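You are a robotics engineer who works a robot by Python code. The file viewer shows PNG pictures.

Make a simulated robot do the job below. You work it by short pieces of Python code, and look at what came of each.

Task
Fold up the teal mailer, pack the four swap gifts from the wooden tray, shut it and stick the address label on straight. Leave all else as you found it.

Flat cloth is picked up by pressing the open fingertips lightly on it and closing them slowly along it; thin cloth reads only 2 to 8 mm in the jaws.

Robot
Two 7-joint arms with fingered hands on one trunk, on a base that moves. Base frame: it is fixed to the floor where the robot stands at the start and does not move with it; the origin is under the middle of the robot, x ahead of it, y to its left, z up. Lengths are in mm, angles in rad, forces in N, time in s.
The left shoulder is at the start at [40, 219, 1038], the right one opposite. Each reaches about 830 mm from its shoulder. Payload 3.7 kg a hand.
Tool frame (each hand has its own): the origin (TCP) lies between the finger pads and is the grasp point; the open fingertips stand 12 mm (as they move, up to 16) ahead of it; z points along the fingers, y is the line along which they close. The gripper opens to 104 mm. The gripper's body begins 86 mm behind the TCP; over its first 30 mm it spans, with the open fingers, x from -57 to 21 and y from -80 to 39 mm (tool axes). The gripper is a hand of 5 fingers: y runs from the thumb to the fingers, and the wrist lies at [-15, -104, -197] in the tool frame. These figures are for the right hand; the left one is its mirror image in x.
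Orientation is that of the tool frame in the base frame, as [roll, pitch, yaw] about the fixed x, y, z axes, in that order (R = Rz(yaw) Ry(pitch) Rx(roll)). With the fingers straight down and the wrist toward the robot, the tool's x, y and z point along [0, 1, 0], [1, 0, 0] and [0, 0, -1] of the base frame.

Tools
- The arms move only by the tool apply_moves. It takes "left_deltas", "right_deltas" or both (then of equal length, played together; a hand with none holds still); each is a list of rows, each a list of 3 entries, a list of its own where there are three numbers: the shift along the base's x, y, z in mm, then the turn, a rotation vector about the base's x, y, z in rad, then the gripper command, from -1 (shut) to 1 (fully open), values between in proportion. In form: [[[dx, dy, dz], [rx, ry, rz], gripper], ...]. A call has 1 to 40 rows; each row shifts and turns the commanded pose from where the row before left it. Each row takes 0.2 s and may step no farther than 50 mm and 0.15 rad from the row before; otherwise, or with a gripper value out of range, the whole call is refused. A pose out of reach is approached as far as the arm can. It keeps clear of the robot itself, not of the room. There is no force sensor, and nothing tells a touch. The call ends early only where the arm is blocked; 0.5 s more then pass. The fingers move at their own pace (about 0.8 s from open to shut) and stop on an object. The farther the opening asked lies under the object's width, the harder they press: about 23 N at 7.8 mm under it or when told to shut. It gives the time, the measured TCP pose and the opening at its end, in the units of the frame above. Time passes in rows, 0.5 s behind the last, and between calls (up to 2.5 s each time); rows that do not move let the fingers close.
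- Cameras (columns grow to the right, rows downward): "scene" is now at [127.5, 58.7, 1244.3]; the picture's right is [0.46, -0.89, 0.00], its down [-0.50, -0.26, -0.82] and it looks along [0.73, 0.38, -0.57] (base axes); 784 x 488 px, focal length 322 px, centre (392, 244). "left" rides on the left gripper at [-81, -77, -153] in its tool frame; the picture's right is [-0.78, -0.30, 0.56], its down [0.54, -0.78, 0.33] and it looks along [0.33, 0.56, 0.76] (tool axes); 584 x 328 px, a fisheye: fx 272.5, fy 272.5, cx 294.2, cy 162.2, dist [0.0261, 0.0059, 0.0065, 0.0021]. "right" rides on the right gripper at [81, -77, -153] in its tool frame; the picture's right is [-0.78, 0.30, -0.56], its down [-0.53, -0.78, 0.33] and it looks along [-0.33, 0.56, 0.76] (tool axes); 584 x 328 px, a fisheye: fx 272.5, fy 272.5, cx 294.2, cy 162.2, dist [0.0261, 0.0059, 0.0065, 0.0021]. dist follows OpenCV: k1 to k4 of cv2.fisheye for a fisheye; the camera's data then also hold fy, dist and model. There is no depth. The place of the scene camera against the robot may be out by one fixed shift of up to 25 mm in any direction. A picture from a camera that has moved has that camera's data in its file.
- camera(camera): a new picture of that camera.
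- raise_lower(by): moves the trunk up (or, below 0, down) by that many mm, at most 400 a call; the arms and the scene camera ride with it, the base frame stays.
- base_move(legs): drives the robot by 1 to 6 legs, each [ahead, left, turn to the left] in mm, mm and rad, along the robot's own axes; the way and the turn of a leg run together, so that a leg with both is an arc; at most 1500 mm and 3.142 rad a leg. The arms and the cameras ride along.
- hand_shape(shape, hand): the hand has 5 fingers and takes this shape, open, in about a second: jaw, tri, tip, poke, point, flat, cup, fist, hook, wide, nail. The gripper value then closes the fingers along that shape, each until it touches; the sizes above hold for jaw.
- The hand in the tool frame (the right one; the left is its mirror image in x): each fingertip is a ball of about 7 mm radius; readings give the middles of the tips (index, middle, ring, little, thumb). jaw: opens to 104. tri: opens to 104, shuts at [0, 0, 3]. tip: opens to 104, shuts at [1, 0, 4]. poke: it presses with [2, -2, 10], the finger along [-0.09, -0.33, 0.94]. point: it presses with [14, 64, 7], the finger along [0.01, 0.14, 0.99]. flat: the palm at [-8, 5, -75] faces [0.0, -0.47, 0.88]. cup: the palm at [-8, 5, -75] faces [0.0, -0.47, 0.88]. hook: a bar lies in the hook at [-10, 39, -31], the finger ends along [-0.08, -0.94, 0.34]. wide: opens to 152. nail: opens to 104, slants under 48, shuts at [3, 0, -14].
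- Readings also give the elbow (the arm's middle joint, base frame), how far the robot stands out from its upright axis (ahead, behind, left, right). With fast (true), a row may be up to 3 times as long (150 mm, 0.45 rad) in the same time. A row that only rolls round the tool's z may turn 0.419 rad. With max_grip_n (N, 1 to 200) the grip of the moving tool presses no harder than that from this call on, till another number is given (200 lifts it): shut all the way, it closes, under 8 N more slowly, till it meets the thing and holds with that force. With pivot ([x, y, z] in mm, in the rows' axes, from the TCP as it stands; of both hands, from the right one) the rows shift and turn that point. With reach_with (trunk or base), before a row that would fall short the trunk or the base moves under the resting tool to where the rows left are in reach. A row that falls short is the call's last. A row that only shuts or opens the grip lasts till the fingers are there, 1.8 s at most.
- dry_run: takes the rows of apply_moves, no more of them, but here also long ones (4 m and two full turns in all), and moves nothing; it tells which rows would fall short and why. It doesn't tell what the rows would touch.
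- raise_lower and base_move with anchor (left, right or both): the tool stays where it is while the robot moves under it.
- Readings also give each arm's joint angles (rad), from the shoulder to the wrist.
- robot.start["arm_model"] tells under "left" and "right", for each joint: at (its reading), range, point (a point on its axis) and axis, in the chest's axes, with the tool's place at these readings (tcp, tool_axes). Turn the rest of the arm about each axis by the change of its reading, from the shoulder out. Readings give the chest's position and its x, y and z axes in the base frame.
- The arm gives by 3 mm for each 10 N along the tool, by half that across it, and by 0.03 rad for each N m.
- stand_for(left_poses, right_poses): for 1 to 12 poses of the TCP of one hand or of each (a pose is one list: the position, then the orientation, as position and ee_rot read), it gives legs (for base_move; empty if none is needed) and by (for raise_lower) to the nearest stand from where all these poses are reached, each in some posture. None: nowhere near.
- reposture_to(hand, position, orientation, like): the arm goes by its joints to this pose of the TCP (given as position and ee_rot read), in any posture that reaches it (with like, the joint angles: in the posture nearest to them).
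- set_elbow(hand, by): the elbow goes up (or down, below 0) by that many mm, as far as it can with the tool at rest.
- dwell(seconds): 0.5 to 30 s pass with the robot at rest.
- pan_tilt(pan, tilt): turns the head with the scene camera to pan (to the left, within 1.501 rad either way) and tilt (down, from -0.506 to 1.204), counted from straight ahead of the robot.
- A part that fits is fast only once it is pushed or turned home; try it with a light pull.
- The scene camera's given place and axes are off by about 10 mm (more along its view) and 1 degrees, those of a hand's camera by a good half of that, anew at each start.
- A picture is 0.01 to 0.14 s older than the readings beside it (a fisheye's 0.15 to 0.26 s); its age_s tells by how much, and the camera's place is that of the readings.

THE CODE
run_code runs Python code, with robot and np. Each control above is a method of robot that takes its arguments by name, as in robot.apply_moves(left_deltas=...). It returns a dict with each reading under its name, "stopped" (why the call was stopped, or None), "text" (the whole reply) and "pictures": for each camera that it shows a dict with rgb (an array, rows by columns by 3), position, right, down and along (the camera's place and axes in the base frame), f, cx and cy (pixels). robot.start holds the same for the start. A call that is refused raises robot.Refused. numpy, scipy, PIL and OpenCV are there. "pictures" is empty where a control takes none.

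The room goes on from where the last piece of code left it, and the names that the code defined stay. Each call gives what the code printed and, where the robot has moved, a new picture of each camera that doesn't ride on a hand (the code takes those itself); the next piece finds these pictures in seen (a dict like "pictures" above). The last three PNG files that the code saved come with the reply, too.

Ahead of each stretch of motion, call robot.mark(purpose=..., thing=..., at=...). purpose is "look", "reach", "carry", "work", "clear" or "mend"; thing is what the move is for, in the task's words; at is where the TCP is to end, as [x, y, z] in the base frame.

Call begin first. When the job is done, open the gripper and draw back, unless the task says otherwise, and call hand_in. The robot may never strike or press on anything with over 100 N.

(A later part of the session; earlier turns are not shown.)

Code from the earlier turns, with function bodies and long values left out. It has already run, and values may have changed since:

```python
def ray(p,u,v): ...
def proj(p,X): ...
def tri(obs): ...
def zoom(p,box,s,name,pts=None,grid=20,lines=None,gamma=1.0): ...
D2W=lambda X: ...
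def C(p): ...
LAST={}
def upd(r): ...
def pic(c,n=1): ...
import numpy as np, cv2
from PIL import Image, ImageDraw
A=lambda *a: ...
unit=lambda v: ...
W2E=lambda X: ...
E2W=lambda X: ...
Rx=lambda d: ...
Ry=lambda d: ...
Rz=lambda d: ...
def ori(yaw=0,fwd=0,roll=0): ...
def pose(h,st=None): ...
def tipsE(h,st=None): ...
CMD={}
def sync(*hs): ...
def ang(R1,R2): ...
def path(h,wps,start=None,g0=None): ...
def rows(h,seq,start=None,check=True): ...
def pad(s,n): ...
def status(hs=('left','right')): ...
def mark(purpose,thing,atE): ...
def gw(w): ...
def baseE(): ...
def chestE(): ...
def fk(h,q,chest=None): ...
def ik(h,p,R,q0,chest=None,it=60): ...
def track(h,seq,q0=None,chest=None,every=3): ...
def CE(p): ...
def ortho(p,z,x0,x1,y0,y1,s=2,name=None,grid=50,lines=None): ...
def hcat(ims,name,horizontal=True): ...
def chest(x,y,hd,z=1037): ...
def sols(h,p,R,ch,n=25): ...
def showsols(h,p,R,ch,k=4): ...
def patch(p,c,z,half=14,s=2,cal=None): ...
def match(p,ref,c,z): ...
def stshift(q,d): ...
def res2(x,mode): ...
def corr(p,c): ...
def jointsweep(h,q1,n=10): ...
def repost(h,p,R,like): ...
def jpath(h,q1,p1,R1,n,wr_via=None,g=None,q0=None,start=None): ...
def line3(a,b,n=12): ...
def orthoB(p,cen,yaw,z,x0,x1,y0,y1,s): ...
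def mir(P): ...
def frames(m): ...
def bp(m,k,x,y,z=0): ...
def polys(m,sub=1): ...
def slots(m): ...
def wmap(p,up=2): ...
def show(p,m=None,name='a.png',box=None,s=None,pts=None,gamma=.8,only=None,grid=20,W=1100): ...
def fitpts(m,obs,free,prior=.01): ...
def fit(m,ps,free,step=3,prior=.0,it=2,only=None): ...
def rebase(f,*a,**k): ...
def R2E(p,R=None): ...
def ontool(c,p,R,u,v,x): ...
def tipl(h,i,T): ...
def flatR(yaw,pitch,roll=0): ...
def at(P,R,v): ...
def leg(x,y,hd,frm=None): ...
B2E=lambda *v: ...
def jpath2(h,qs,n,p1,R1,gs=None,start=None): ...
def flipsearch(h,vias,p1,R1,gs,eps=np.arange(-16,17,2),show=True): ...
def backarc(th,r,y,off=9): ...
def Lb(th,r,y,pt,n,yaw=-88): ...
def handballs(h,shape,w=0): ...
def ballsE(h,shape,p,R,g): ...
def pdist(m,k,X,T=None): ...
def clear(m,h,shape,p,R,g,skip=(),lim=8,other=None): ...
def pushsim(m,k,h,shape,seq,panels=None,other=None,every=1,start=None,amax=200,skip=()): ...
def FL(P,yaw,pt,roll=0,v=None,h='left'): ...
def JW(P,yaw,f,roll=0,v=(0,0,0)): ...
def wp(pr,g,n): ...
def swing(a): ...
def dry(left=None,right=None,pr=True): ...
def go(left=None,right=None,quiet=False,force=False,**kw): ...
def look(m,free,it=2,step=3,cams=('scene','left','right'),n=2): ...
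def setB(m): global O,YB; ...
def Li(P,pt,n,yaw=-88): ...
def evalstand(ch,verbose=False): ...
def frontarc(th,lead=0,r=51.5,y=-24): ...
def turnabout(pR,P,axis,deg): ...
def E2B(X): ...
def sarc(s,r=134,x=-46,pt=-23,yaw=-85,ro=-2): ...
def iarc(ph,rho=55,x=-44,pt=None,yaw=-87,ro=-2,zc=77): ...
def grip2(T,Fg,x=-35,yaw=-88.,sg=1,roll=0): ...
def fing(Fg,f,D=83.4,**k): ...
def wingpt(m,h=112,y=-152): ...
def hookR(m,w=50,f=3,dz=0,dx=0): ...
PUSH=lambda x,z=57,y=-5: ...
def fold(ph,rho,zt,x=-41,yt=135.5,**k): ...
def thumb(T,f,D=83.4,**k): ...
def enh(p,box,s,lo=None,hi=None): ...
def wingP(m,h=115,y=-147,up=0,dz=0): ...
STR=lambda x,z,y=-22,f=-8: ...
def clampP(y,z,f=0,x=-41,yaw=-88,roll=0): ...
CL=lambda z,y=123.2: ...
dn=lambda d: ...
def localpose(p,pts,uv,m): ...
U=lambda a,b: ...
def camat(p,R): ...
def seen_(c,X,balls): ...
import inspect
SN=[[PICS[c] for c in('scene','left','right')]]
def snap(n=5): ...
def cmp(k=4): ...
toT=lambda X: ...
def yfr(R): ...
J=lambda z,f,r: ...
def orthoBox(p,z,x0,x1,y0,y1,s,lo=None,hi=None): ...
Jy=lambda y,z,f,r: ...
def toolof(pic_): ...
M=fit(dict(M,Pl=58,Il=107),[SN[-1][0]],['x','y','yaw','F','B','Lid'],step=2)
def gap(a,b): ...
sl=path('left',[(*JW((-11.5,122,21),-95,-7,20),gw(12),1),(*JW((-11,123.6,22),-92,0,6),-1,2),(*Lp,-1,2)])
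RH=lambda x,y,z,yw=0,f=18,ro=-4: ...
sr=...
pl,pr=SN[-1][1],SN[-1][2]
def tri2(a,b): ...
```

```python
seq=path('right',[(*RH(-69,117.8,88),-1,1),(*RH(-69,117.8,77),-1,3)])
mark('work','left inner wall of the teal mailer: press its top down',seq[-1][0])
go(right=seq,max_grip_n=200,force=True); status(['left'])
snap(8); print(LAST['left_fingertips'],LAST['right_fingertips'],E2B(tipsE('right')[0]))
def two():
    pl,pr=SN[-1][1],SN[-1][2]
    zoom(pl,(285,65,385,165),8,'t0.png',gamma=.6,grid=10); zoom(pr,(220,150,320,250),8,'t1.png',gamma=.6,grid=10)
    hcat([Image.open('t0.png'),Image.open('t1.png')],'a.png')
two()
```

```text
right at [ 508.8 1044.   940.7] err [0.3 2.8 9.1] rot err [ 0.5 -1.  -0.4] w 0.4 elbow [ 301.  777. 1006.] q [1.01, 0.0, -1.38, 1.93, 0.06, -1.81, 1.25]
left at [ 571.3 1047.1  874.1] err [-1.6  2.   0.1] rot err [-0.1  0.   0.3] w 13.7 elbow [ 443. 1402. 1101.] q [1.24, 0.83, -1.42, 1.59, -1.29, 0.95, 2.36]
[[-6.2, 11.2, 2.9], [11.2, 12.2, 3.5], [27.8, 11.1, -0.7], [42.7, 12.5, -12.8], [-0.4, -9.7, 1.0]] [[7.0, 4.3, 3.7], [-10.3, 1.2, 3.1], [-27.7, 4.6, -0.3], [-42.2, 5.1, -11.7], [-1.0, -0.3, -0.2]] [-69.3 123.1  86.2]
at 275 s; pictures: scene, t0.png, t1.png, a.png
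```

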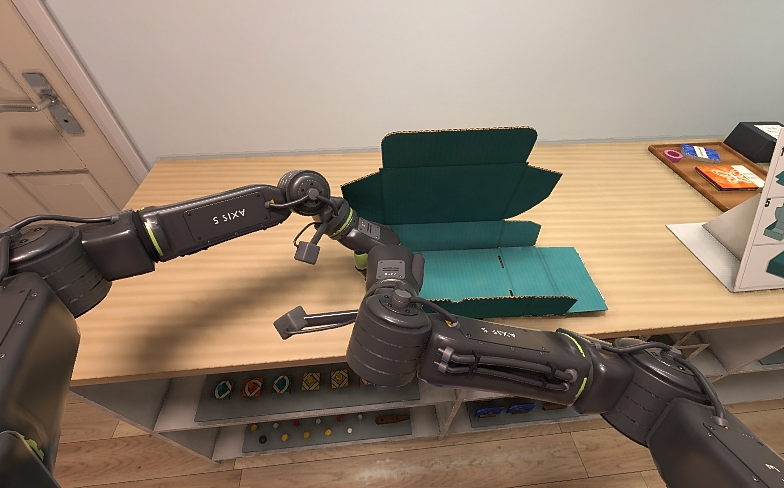

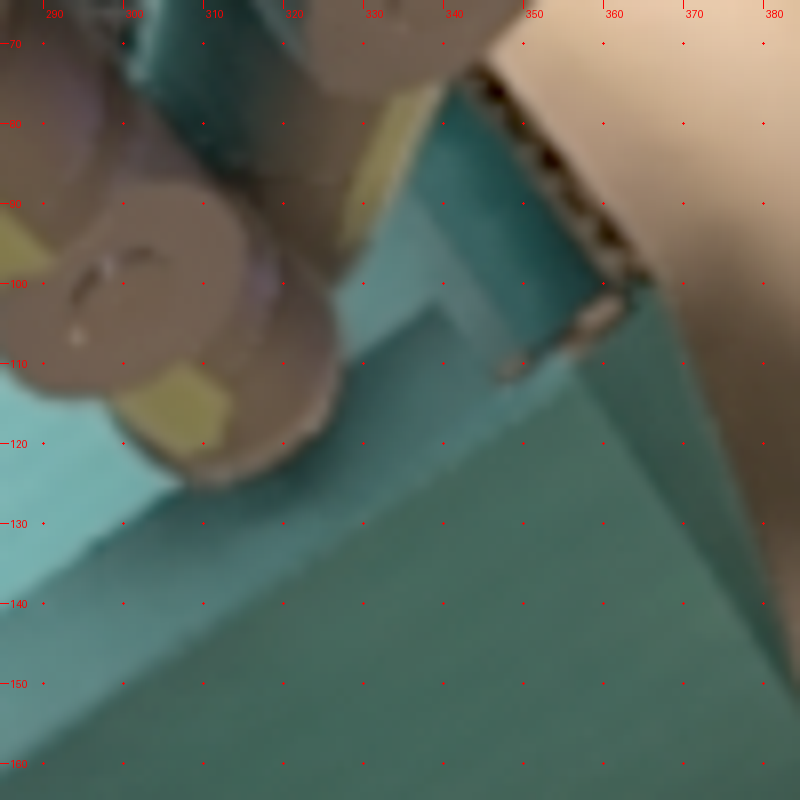

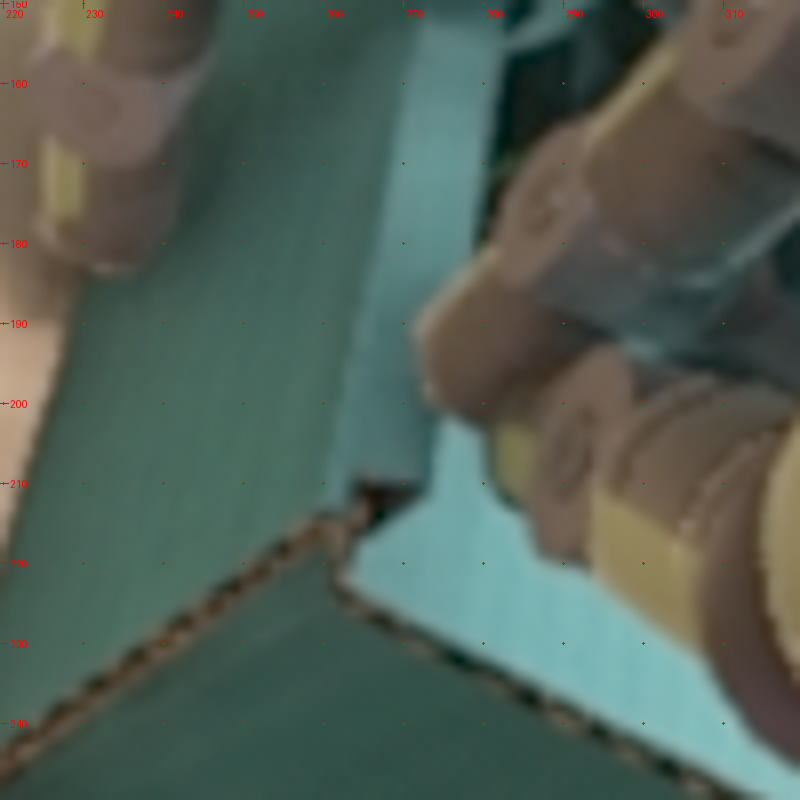

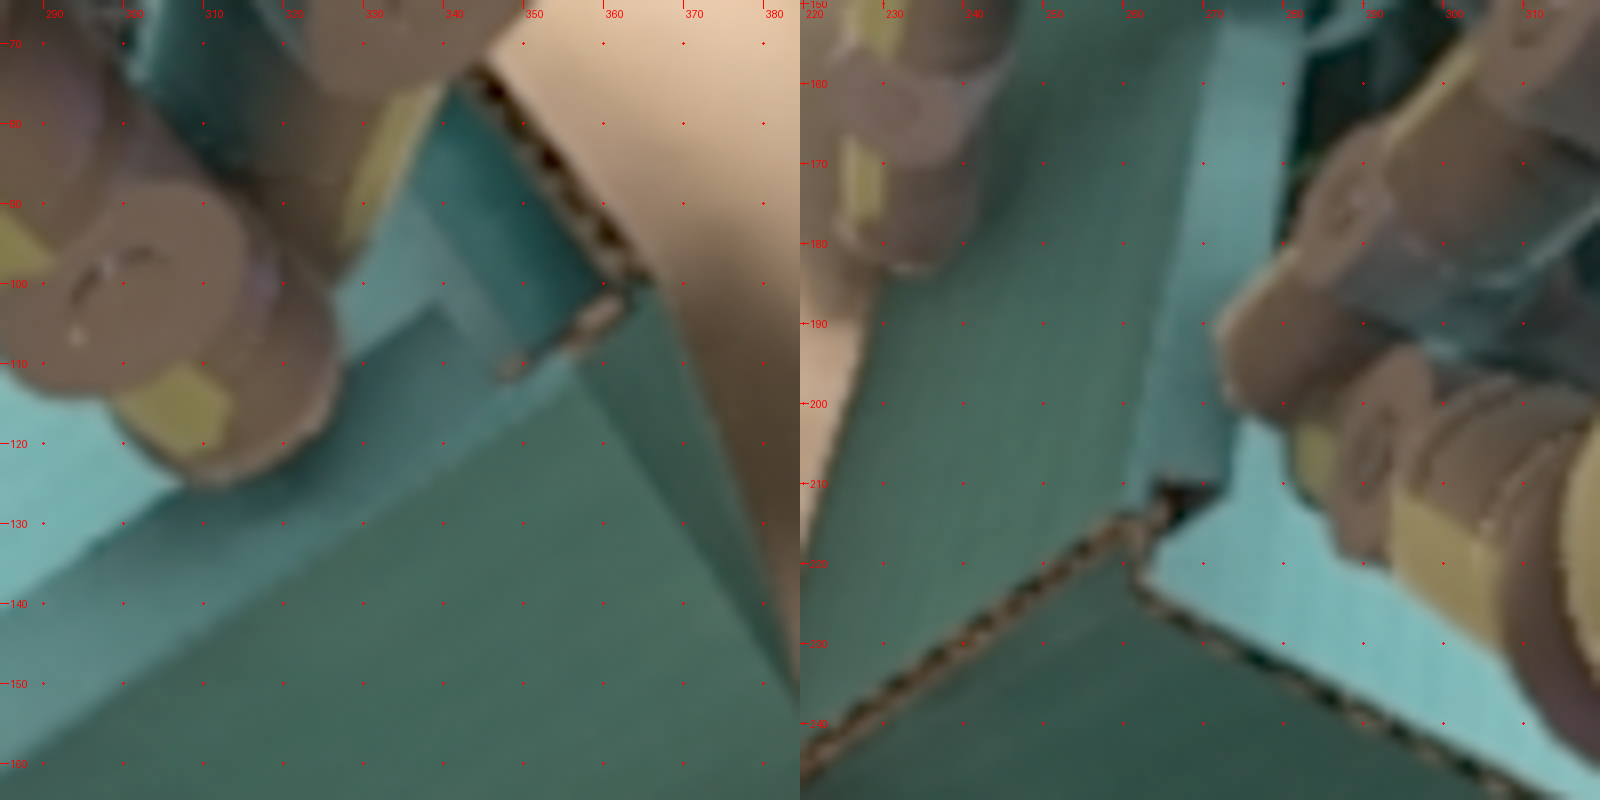

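```python
pl,pr=SN[-1][1],SN[-1][2]
print('tip',tri2((312,110),(281.5,192.5)))
print('I end',tri2((339,102),(272.5,210)))
print('P end',tri2((347.5,112.5),(263,209.5)))
print('S top',tri2((356,109.5),(260,213.5)))
print('F top corner',tri2((366.5,99.5),(261.5,223)))
pl,pr=SN[-2][1],SN[-2][2]
print('before P end',tri2((344,107.2),(260,214.7)))
m=fit(M,[SN[-1][0]],['x','y','yaw','roll','z'],only=['Lid','T','Wr','Sr','Ir','Pr','eFr','eBr','B','base','F','Wl'],step=2)
show(SN[-1][0],m,'b.png')
Image.fromarray((255*(SN[-1][2]['rgb']/255)**.7).astype(np.uint8)).resize((1460,820),Image.LANCZOS).save('c.png')
```

```text
tip (array([-68. , 123.9,  83.8]), [array([-1.1, -0.9]), array([-1. ,  0.2])])
I end (array([-80. , 124. ,  77.6]), [array([-0.3, -0.3]), array([-0.3,  0. ])])
P end (array([-80.5, 128.9,  73.7]), [array([-0.2, -0.2]), array([-0.2,  0. ])])
S top (array([-84.5, 130.2,  73.4]), [array([-0., -0.]), array([-0.,  0.])])
F top corner (array([-91.1, 128.1,  73.3]), [array([-0.7, -0.7]), array([-0.7,  0.1])])
before P end (array([-80.3, 125.4,  76.2]), [array([-2. , -1.6]), array([-1.7,  0.2])])
{'x': 576.3, 'y': 921.8, 'yaw': -4.5, 'roll': -2.3, 'z': 853.8}
b.png box (320, 109, 627, 339) s 3.6
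at 275 s; pictures: b.png, c.png
```

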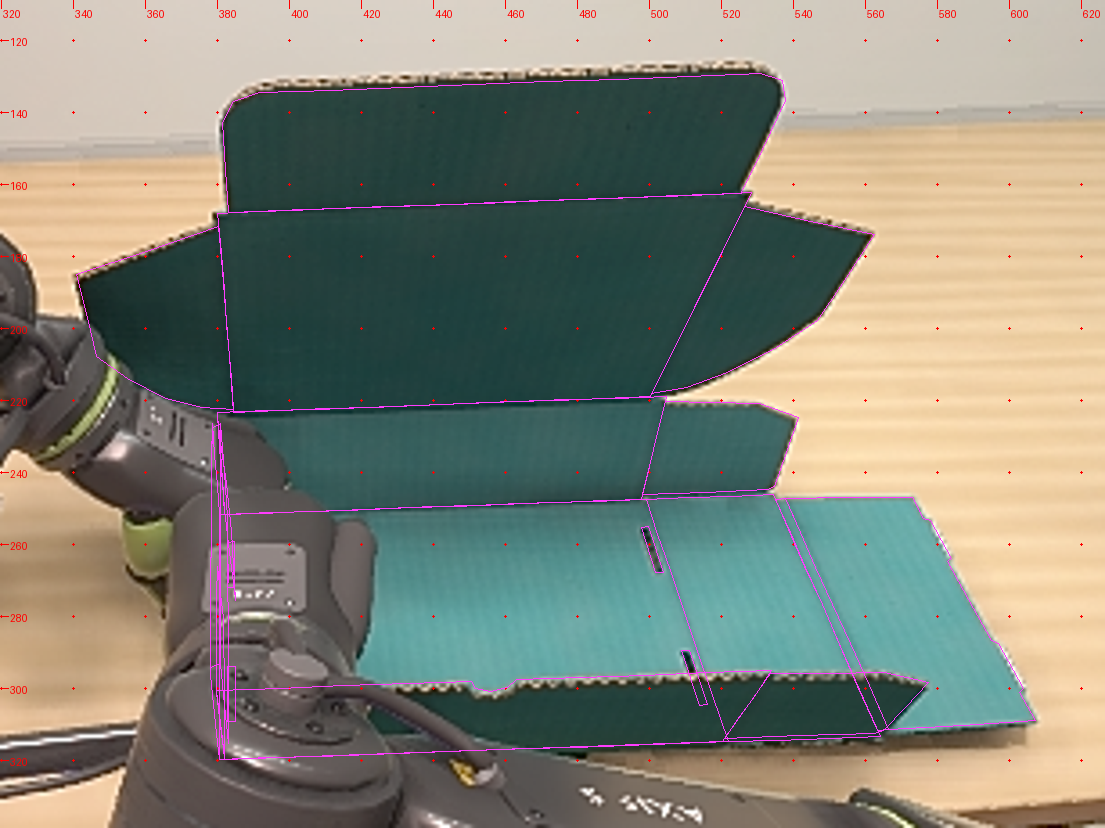

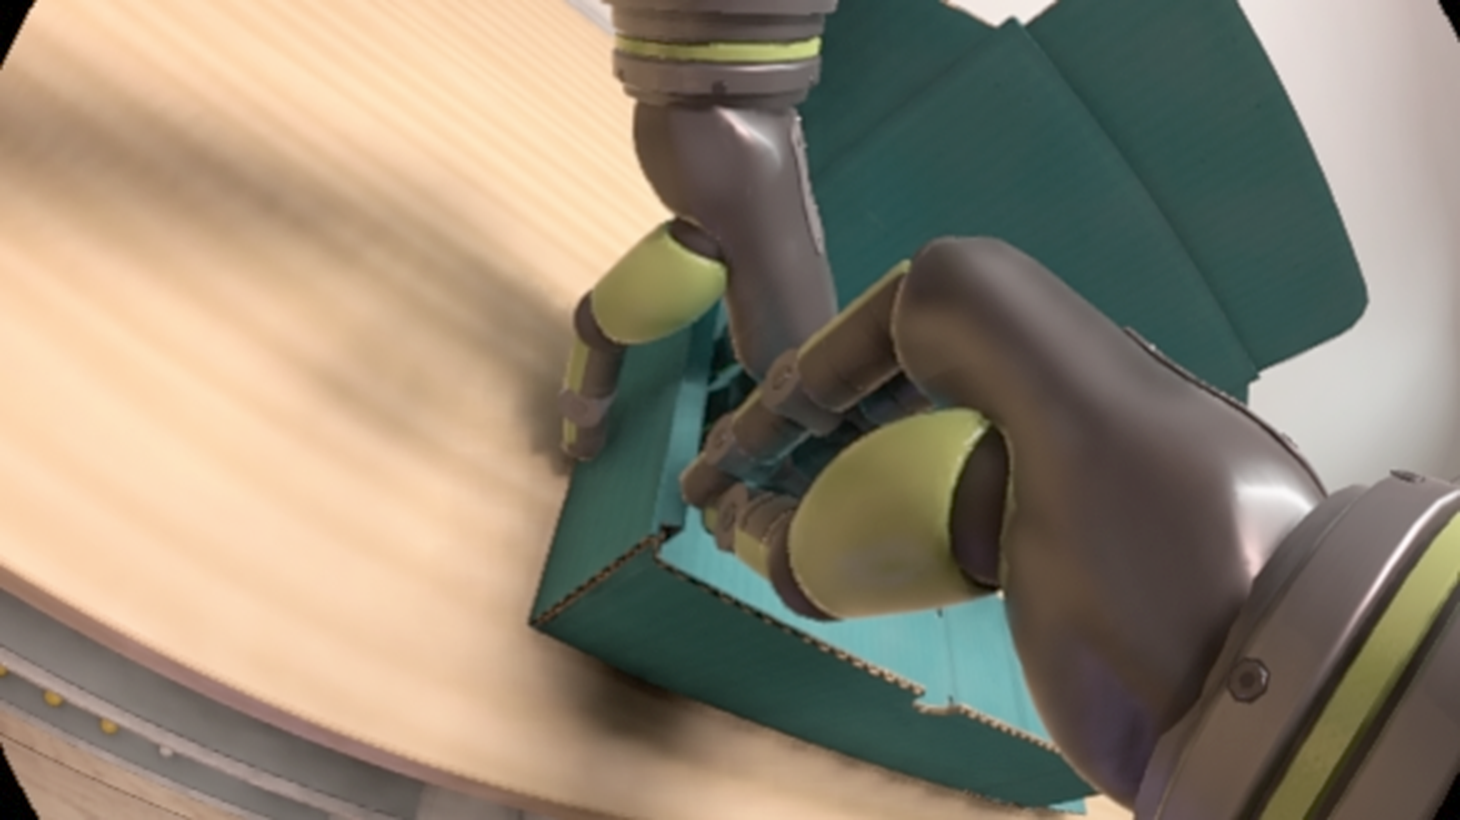

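```python
def align(a,b,box):
    g=lambda p:np.log(p['rgb'][box[1]:box[3],box[0]:box[2]].astype(np.float32).mean(-1)+15)
    W=np.eye(2,3,dtype=np.float32)
    try: cc,W=cv2.findTransformECC(g(a),g(b),W,cv2.MOTION_TRANSLATION,(3,200,1e-6),None,1)
    except Exception as e: return None
    return W[:,2].round(2),round(cc,3)
def edgev(p,u0,u1,v0,v1):
    a=p['rgb'][v0:v1,u0:u1].astype(float)[...,0]; hi=a[:2].mean(0); lo=a[-2:].mean(0); return v0+((a-lo)/(hi-lo)).sum(0)
c=CE(SN[0][2]); X=bp(M,'Pl',70,207.2,-1); print('px per mm: down',(proj(c,X-A(0,0,1))-proj(c,X)).round(2),'out',(proj(c,X+A(0,1,0))-proj(c,X)).round(2))
for k in range(5):
    p=SN[k][2]
    print(k,'slit',align(SN[0][2],p,(114,16,130,32)),'wall/floor',align(SN[0][2],p,(100,110,200,190)),'top edge v',edgev(p,96,106,10,28).mean().round(2) if k<4 else '')
hcat([enh(s[2],(92,4,130,40),8) for s in SN[:5]],'a.png')
```

```text
px per mm: down [-0.6  1.5] out [-1.3 -0.6]
0 slit (array([0., 0.], dtype=float32), 1.0) wall/floor (array([-0., -0.], dtype=float32), 1.0) top edge v 17.73
1 slit (array([0.3, 1. ], dtype=float32), 0.955) wall/floor (array([-1.7,  0. ], dtype=float32), 0.799) top edge v 18.69
2 slit (array([-1.5, -0. ], dtype=float32), 0.989) wall/floor (array([-4.2,  0.2], dtype=float32), 0.805) top edge v 17.03
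3 slit (array([-2.6, -0.7], dtype=float32), 0.608) wall/floor (array([-3.7,  0.6], dtype=float32), 0.991) top edge v 17.88
4 slit (array([-0.6,  0.6], dtype=float32), 0.985) wall/floor (array([9.2, 7.8], dtype=float32), 0.93) top edge v
at 275 s; pictures: a.png
```

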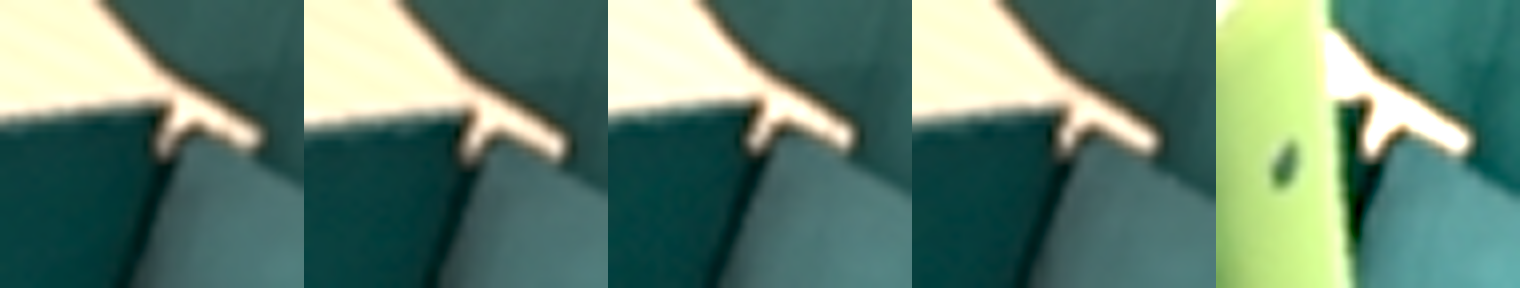

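```python
def jaw2(T,Fg,y,yaw=0,roll=0):
    "right jaw with the index tip at Fg=(x,z) and the thumb tip at T=(x,z), both near lateral place y (box frame)"
    d=A(Fg)-A(T); D=np.hypot(*d); f=np.degrees(np.arctan2(d[1],d[0])); w=D-15
    return (*JW((Fg[0],y,Fg[1]),yaw,f,roll,A(6,7+w/2,4)),gw(w)),f,w
mB=dict(M,Pl=58,Il=122)
for T,Fg,Bv in(((16,16),(104,81),83.7),((14,5.5),(102,70),83.7),((14,5.5),(90,70),91)):
    P_,f,w=jaw2(T,Fg,-166,4,-6); print(round(f),round(w),clear(dict(mB,B=Bv),'right','jaw',*P_,lim=12),ik('right',*P_[:2],LAST['right_joint angles'])[0].round(2))
H_,f,w=jaw2((10,30),(78,92),-168,4,-6); print(f,w)
H2,f,w=jaw2((16,15),(103,80),-166,4,-6)
sr=path('right',[(*RH(-70,116,97),-1,2),(*RH(-62,60,118,0,20,-4),-.7,2),(*RH(-10,-70,125,2,27,-5),0,4),(*JW((62,-160,104),4,34,-6,A(6,50,4)),gw(86),3),(*H2,2)])
for b in sr: print(E2B(b[0]).round(0),round((b[2]+1)*52),gap(('left','jaw',*CMD['left'],gw(10)),('right','jaw',*b)),clear(mB,'right','jaw',*b,lim=12))
track('right',sr); rows('right',sr); dry(right=sr)
```

```text
36 94 ['eBr-index 11', 'Wr-index -5', 'Sr-thumb 10'] [ 1.   0.8 -1.3  1.8 -0.1 -0.8  1.3]
36 94 ['F-camera 11', 'eBr-index 2', 'Wr-index 3', 'Sr-thumb -0', 'desk-thumb 2'] [ 0.9  0.8 -1.3  1.7 -0.2 -0.8  1.3]
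40 85 ['F-camera 5', 'eFr-wrist 8', 'eBr-index -1', 'Wr-index 2', 'Sr-thumb -0', 'desk-thumb 2'] [ 0.9  0.8 -1.3  1.8 -0.3 -0.8  1.4]
42.357454705935275 77.02173656261873
[-76. 113.  90.] 0 (21, 'palm', 'index') ['F-thumb 5', 'eFl-index 8', 'Sl-index 7', 'Pl-index 1', 'Il-index 1']
[-76. 112. 100.] 0 (25, 'palm', 'index') ['Pl-thumb 11', 'Il-thumb 11']
[-73.  91. 112.] 8 (27, 'palm', 'index') []
[-68.  56. 120.] 16 (42, 'palm', 'index') []
[-59.  25. 123.] 25 (63, 'palm', 'index') []
[-46.  -8. 125.] 34 (91, 'palm', 'index') []
[-30. -42. 126.] 43 (122, 'middle', 'index') []
[-16. -74. 127.] 52 (155, 'middle', 'index') []
[  -5. -111.  118.] 63 (172, 'palm', 'camera') []
[   7. -148.   99.] 75 (184, 'palm', 'camera') []
[  18. -169.   80.] 86 (190, 'palm', 'camera') []
[  35. -174.   65.] 90 (183, 'index', 'camera') ['Wr-index 4']
[  58. -175.   51.] 94 (171, 'index', 'camera') ['eBr-index 9', 'Wr-index -4', 'Sr-thumb 9', 'desk-thumb 11']
2 [ 508. 1018.  964.] elb [ 303.  760. 1016.] wr [ 345. 1033. 1117.] q [1.05, 0.06, -1.33, 2.0, 0.12, -1.83, 1.21] margin 0.17 j6 
5 [526. 917. 977.] elb [ 259.  668. 1025.] wr [ 352.  931. 1117.] q [1.04, 0.38, -1.24, 2.13, 0.15, -1.63, 1.13] margin 0.37 j6 
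8 [557. 811. 970.] elb [ 188.  599. 1037.] wr [ 370.  823. 1091.] q [0.99, 0.69, -1.18, 2.09, 0.15, -1.23, 1.07] margin 0.42 j4 
11 [591. 745. 917.] elb [ 151.  588. 1021.] wr [ 392.  755. 1018.] q [0.86, 0.78, -1.16, 1.87, -0.06, -0.83, 1.16] margin 0.65 j4 
12 [613. 742. 903.] elb [ 161.  599. 1011.] wr [411. 752. 999.] q [0.85, 0.72, -1.16, 1.75, -0.13, -0.76, 1.19] margin 0.76 j4 
dry: ['every row is in reach']
at 275 s; pictures: scene
```

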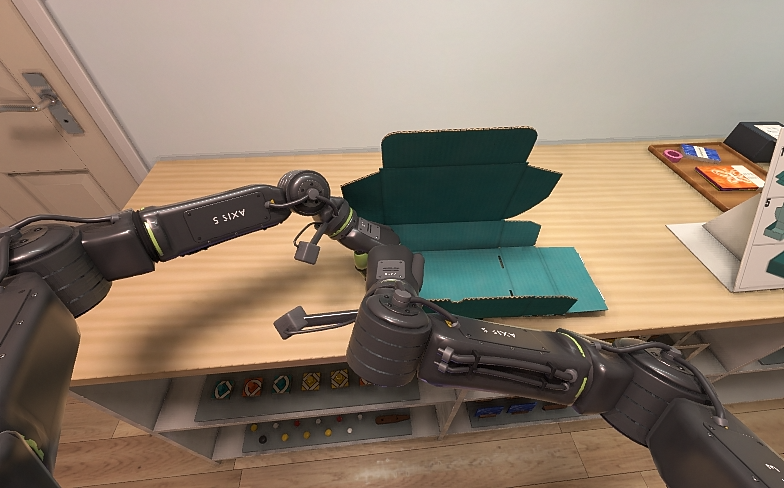

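```python
for T,Fg,Bv in(((14,15),(102,78),83.7),((12,5.5),(102,68),83.7),((12,5.5),(90,68),91)):
    P_,f,w=jaw2(T,Fg,-172,10,-2); print(round(f),round(w),clear(dict(mB,B=Bv),'right','jaw',*P_,lim=12))
HV=(*JW((72,-171,86),10,33,-2,A(6,53,4)),gw(92))
sr=path('right',[(*RH(-70,116,97),-1,2),(*RH(-60,55,118,0,20,-4),-.7,2),(*RH(-12,-75,118,4,27,-3),0,4),(*HV,3)])
for b in sr[-5:]: print(E2B(b[0]).round(0),round((b[2]+1)*52),clear(mB,'right','jaw',*b,lim=14))
assert not any(int(s.split()[-1])<5 for b in sr[2:] for s in clear(mB,'right','jaw',*b,lim=14))
mark('reach','back wall of the teal mailer (by its right ear)',sr[-1][0])
go(right=sr); status(['left'])
snap(4); M=fit(M,[SN[-1][0],SN[-1][2]],['x','y','yaw','F','B','Lid'],step=2)
show(SN[-1][0],M,'a.png'); show(SN[-1][2],M,'b.png',box=(0,0,584,328),pts=tipsE('right'))
```

```text
36 93 ['eBr-index 7', 'Wr-index 5', 'Sr-thumb 9', 'Pr-thumb 11', 'desk-thumb 11']
35 95 ['eBr-index 1', 'Wr-index 11', 'Sr-thumb -1', 'Pr-thumb 3', 'Ir-thumb 8', 'desk-thumb 1']
39 85 ['eBr-index -2', 'Wr-index 10', 'Sr-thumb -1', 'Pr-thumb 4', 'Ir-thumb 9', 'desk-thumb 1']
[-32. -46. 120.] 43 []
[-18. -80. 120.] 52 []
[  -4. -114.  110.] 65 []
[  11. -149.   88.] 79 []
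[  27. -185.   61.] 92 []
right at [582.4 735.1 913.6] err [0.6 0.6 0.9] rot err [ 0.  -0.  -0.2] w 94.7 elbow [ 130.  569. 1040.] q [0.89, 0.88, -1.16, 1.84, 0.16, -0.6, 1.04]
left at [ 570.7 1045.7  875.9] err [-2.3  0.5  1.9] rot err [-0.1  0.1  0.1] w 8.1 elbow [ 449. 1401. 1099.] q [1.24, 0.83, -1.42, 1.59, -1.29, 0.96, 2.36]
{'x': 572.7, 'y': 924.6, 'yaw': -3.0, 'F': 82.9, 'B': 84.2, 'Lid': 20.2}
a.png box (321, 112, 622, 342) s 3.7
b.png box (0, 0, 584, 328) s 1.9
at 279 s; pictures: scene, a.png, b.png
```

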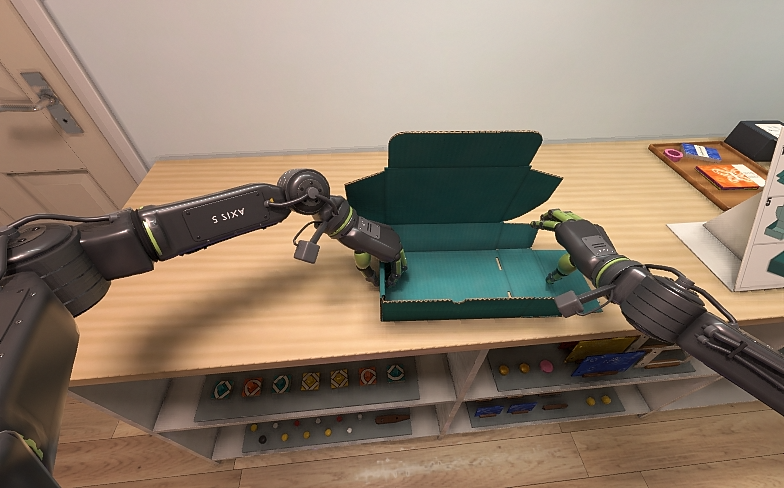

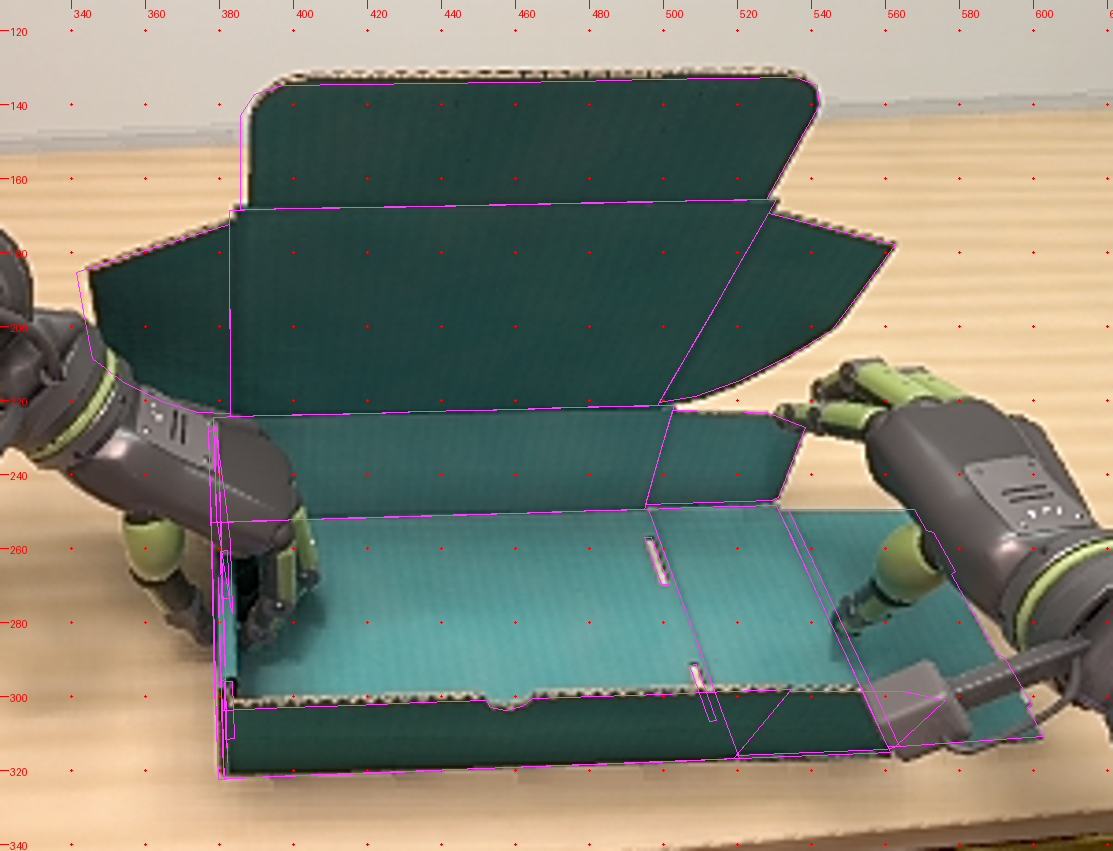

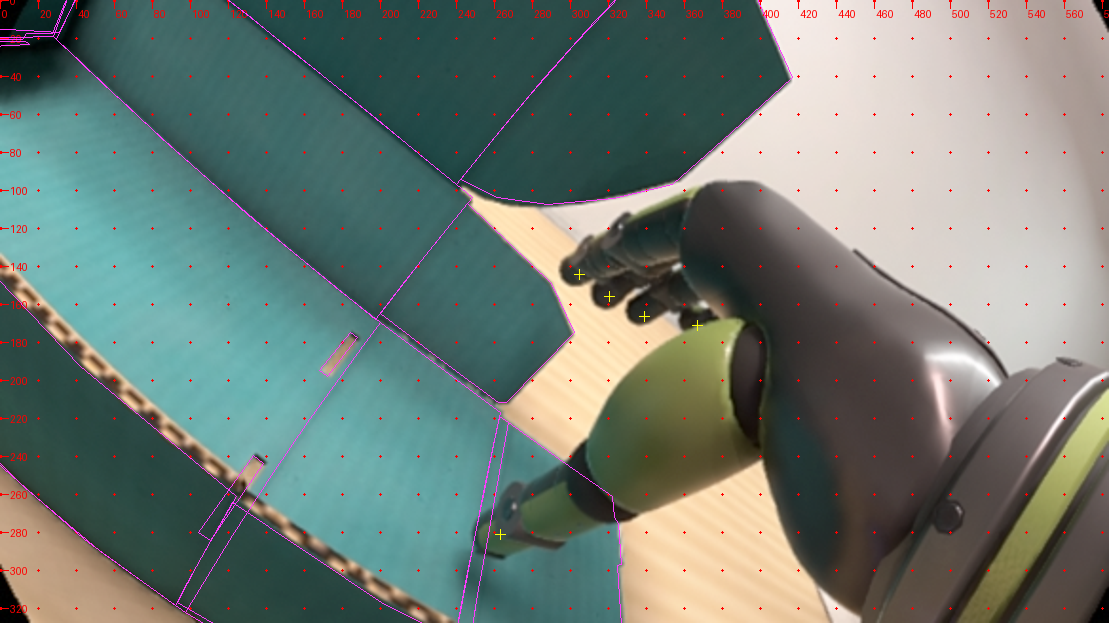

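```python
p=pic('right',10)
hcat([enh(p,(155,160,205,210),12,0,255),enh(p,(110,225,160,275),12,0,255)],'a.png')
enh(p,(295,245,365,328),10,0,255).save('b.png')
hcat([enh(SN[0][2],(40,115,90,165),12),enh(SN[0][2],(325,245,375,295),12)],'c.png')
setB(M); print([E2B(t).round(0) for t in tipsE('right')])
```

```text
[array([  66., -177.,   86.]), array([  67., -193.,   87.]), array([  67., -211.,   90.]), array([  59., -227.,  105.]), array([ -23., -194.,   30.])]
at 279 s; pictures: a.png, b.png, c.png
```

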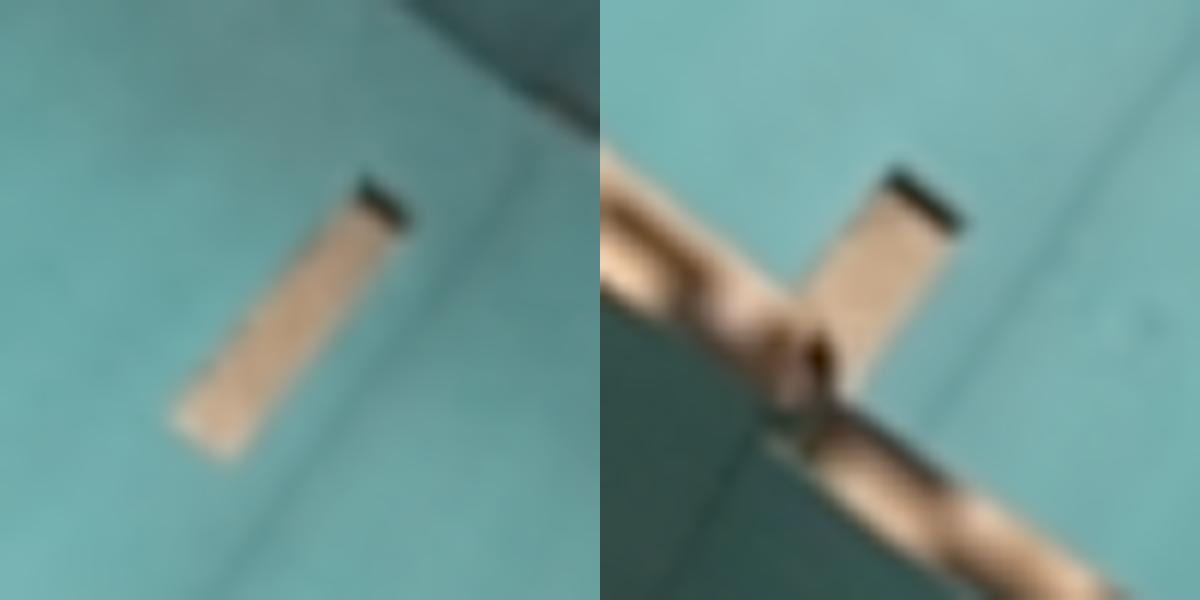

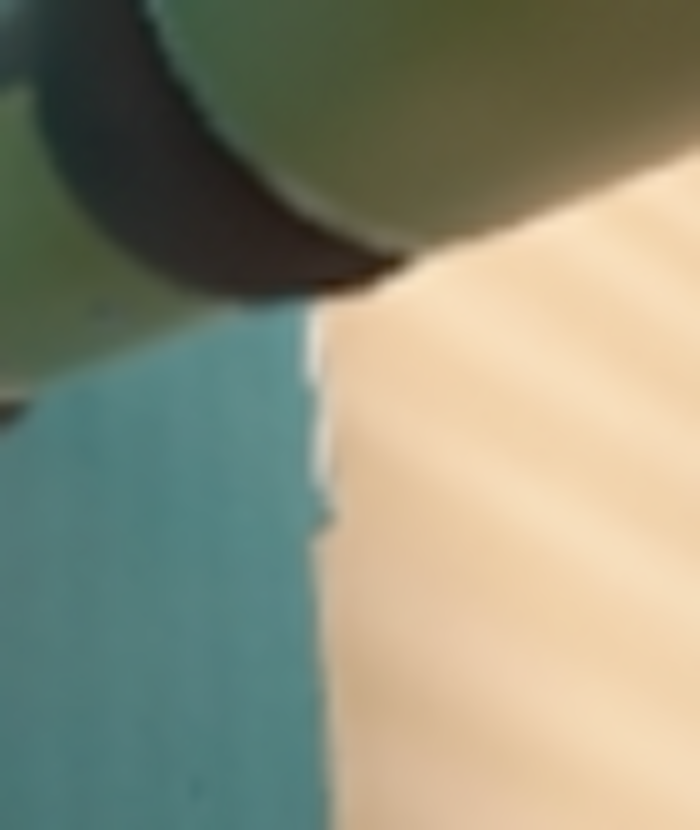

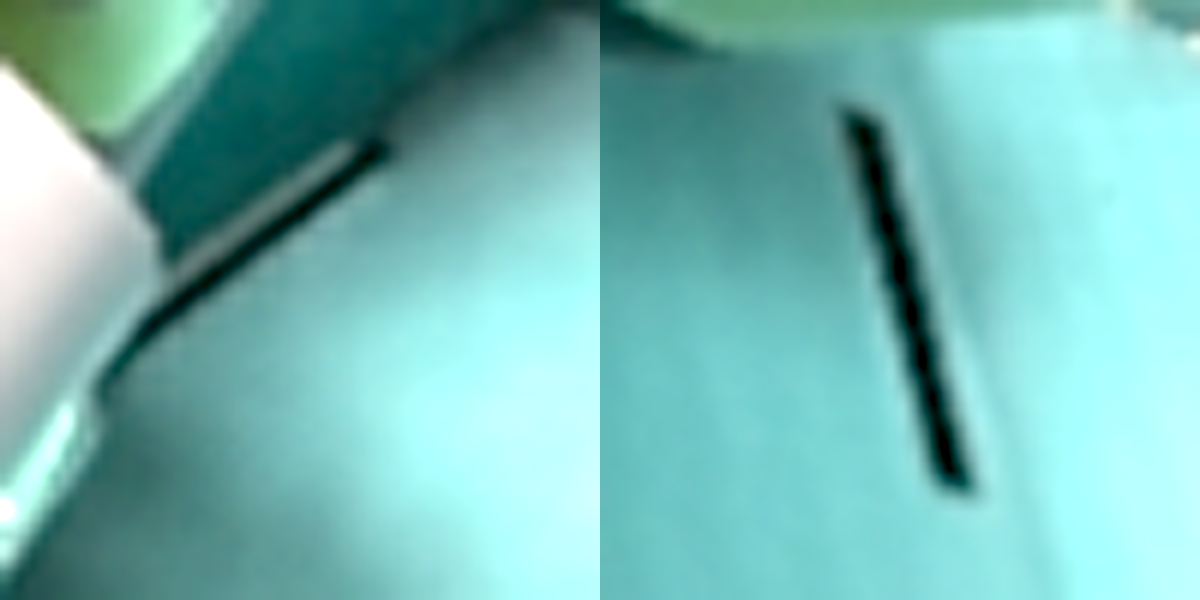

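```python
mB=dict(M)
K=[jaw2(T,Fg,-170,10,-2)[0] for T,Fg in(((13,16),(101,79)),((12,5.5),(102,68)),((12,5),(89.5,68)))]
sr=path('right',[(*K[0],2),(*K[1],2),(*K[2],3)])
for b in sr: print(E2B(b[0]).round(0),round((b[2]+1)*52),clear(mB,'right','jaw',*b,lim=8))
mark('work','back wall of the teal mailer: stand it upright',sr[-1][0])
go(right=sr); status(['left'])
snap(4); print([E2B(t).round(0) for t in tipsE('right')])
M=fit(dict(M,B=88),[SN[-1][0],SN[-1][2]],['x','y','yaw','F','B','Lid','eBr'],step=2)
show(SN[-1][2],M,'b.png',box=(0,0,584,328),pts=tipsE('right')); show(SN[-1][1],M,'c.png',box=(0,0,584,328))
```

```text
[  45. -186.   56.] 93 ['eBr-index 6', 'Wr-index 6']
[  57. -184.   51.] 93 ['eBr-index 8', 'Wr-index 3']
[  57. -184.   45.] 94 ['eBr-index 3', 'Wr-index 7', 'Sr-thumb 4', 'Pr-thumb 7', 'desk-thumb 6']
[  57. -184.   40.] 95 ['eBr-index 1', 'Sr-thumb -1', 'Pr-thumb 4', 'desk-thumb 1']
[  56. -184.   40.] 91 ['eBr-index -1', 'Sr-thumb -1', 'Pr-thumb 5', 'desk-thumb 1']
[  53. -183.   40.] 88 ['eBr-index -4', 'Sr-thumb -1', 'Pr-thumb 5', 'desk-thumb 1']
[  50. -183.   40.] 85 ['eBr-index -8', 'Sr-thumb -1', 'Pr-thumb 6', 'desk-thumb 1']
right at [613.9 742.2 894.5] err [0.7 2.8 2.4] rot err [0.2 0.  0. ] w 84.3 elbow [ 137.  595. 1002.] q [0.77, 0.77, -1.06, 1.68, -0.01, -0.42, 1.06]
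left at [ 570.6 1046.2  876.2] err [-2.4  1.   2.2] rot err [ 0.   0.1 -0. ] w 5.3 elbow [ 449. 1401. 1099.] q [1.24, 0.83, -1.42, 1.59, -1.29, 0.96, 2.36]
[array([  90., -166.,   73.]), array([  93., -184.,   70.]), array([  92., -201.,   74.]), array([  84., -216.,   85.]), array([  18., -186.,   10.])]
{'x': 570.7, 'y': 924.3, 'yaw': -4.5, 'F': 82.0, 'B': 85.3, 'Lid': 19.5, 'eBr': 9.5}
b.png box (0, 0, 584, 328) s 1.9
c.png box (0, 0, 584, 328) s 1.9
at 281 s; pictures: scene, b.png, c.png
```

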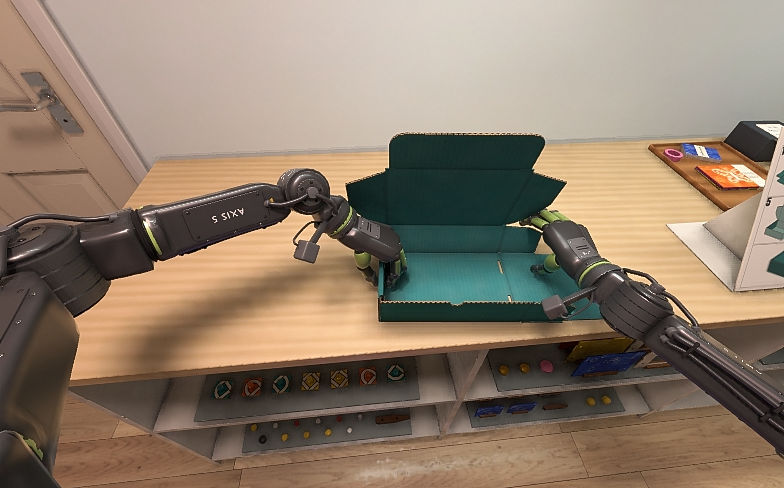

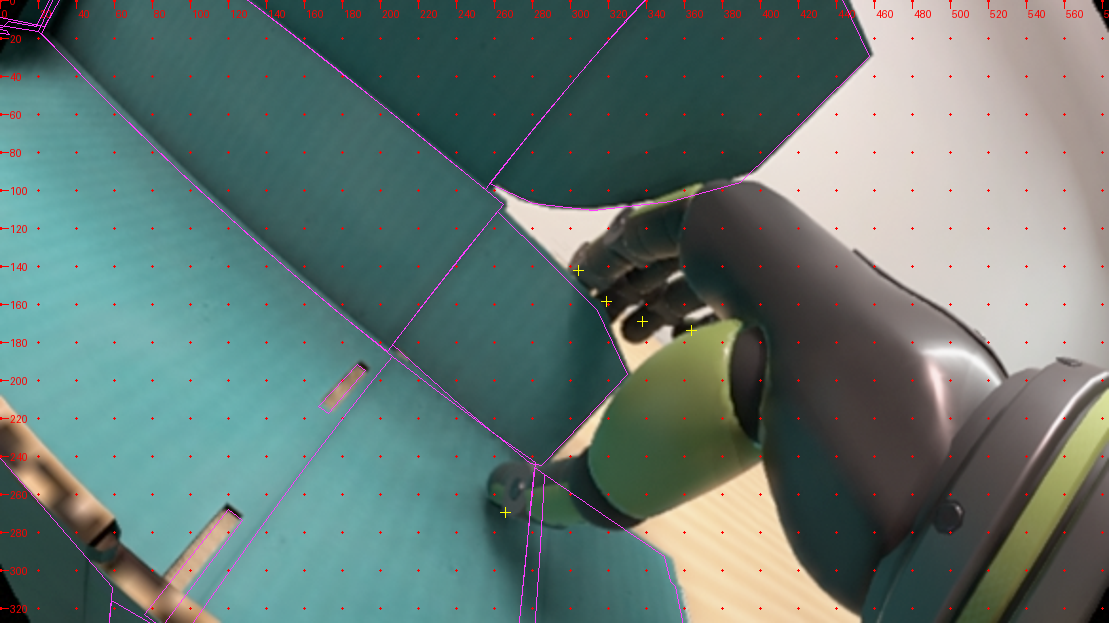

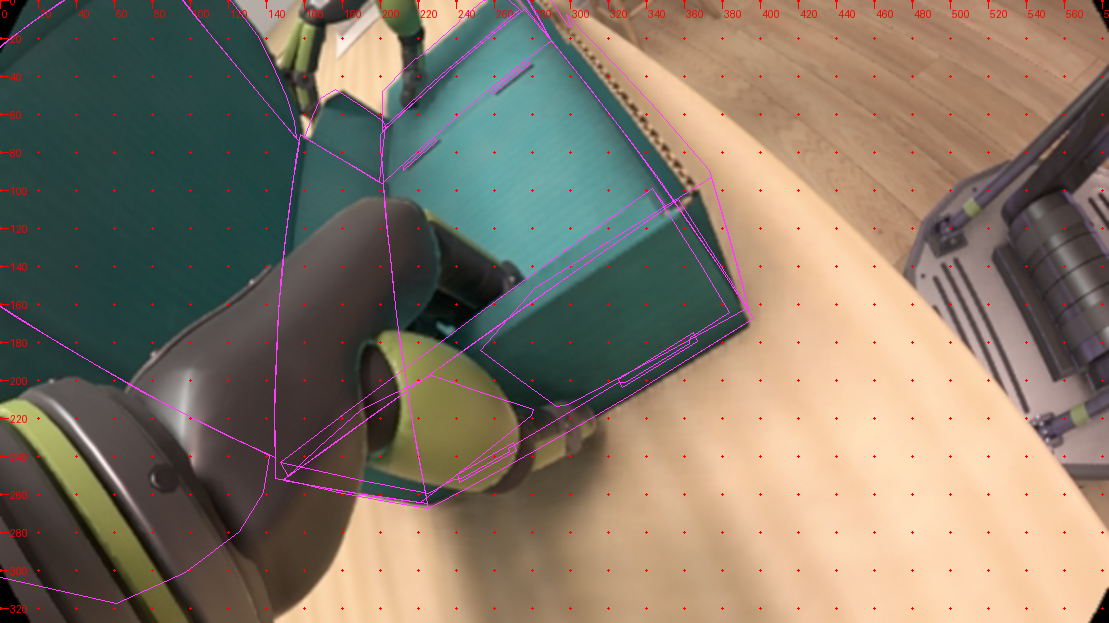

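```python
setB(M); print(LAST['left_fingertips'],LAST['right_fingertips'])
print([E2B(t).round(1) for t in tipsE('left')]); print([E2B(t).round(1) for t in tipsE('right')])
hcat([enh(s[0],(365,215,425,325),7) for s in (SN[4],SN[-2],SN[-1])],'a.png')
hcat([enh(s[1],(300,70,400,180),6) for s in (SN[5],SN[-2],SN[-1])],'b.png')
hcat([enh(s[1],(130,215,250,290),5) for s in (SN[5],SN[-2],SN[-1])],'c.png')
```

```text
[[-6.1, 10.7, 4.4], [11.1, 9.9, 2.9], [27.8, 9.6, -0.2], [43.1, 9.9, -12.0], [-0.2, -10.0, 3.2]] [[7.3, 51.4, 2.5], [-10.7, 48.9, 4.5], [-27.8, 48.6, 0.2], [-41.9, 47.8, -15.1], [-0.2, -45.9, 4.3]]
[array([-16.3, 110.8,  20.6]), array([  0.9, 111.1,  21.4]), array([ 17.8, 110.9,  23.9]), array([ 33.5, 110.7,  35.1]), array([ -9.7, 131.3,  20.5])]
[array([  96.7, -162.9,   72.8]), array([  99.3, -180.8,   70.1]), array([  99.4, -198.1,   73.6]), array([  91.7, -213.5,   85.3]), array([  25.1, -185. ,   10.2])]
at 281 s; pictures: a.png, b.png, c.png
```

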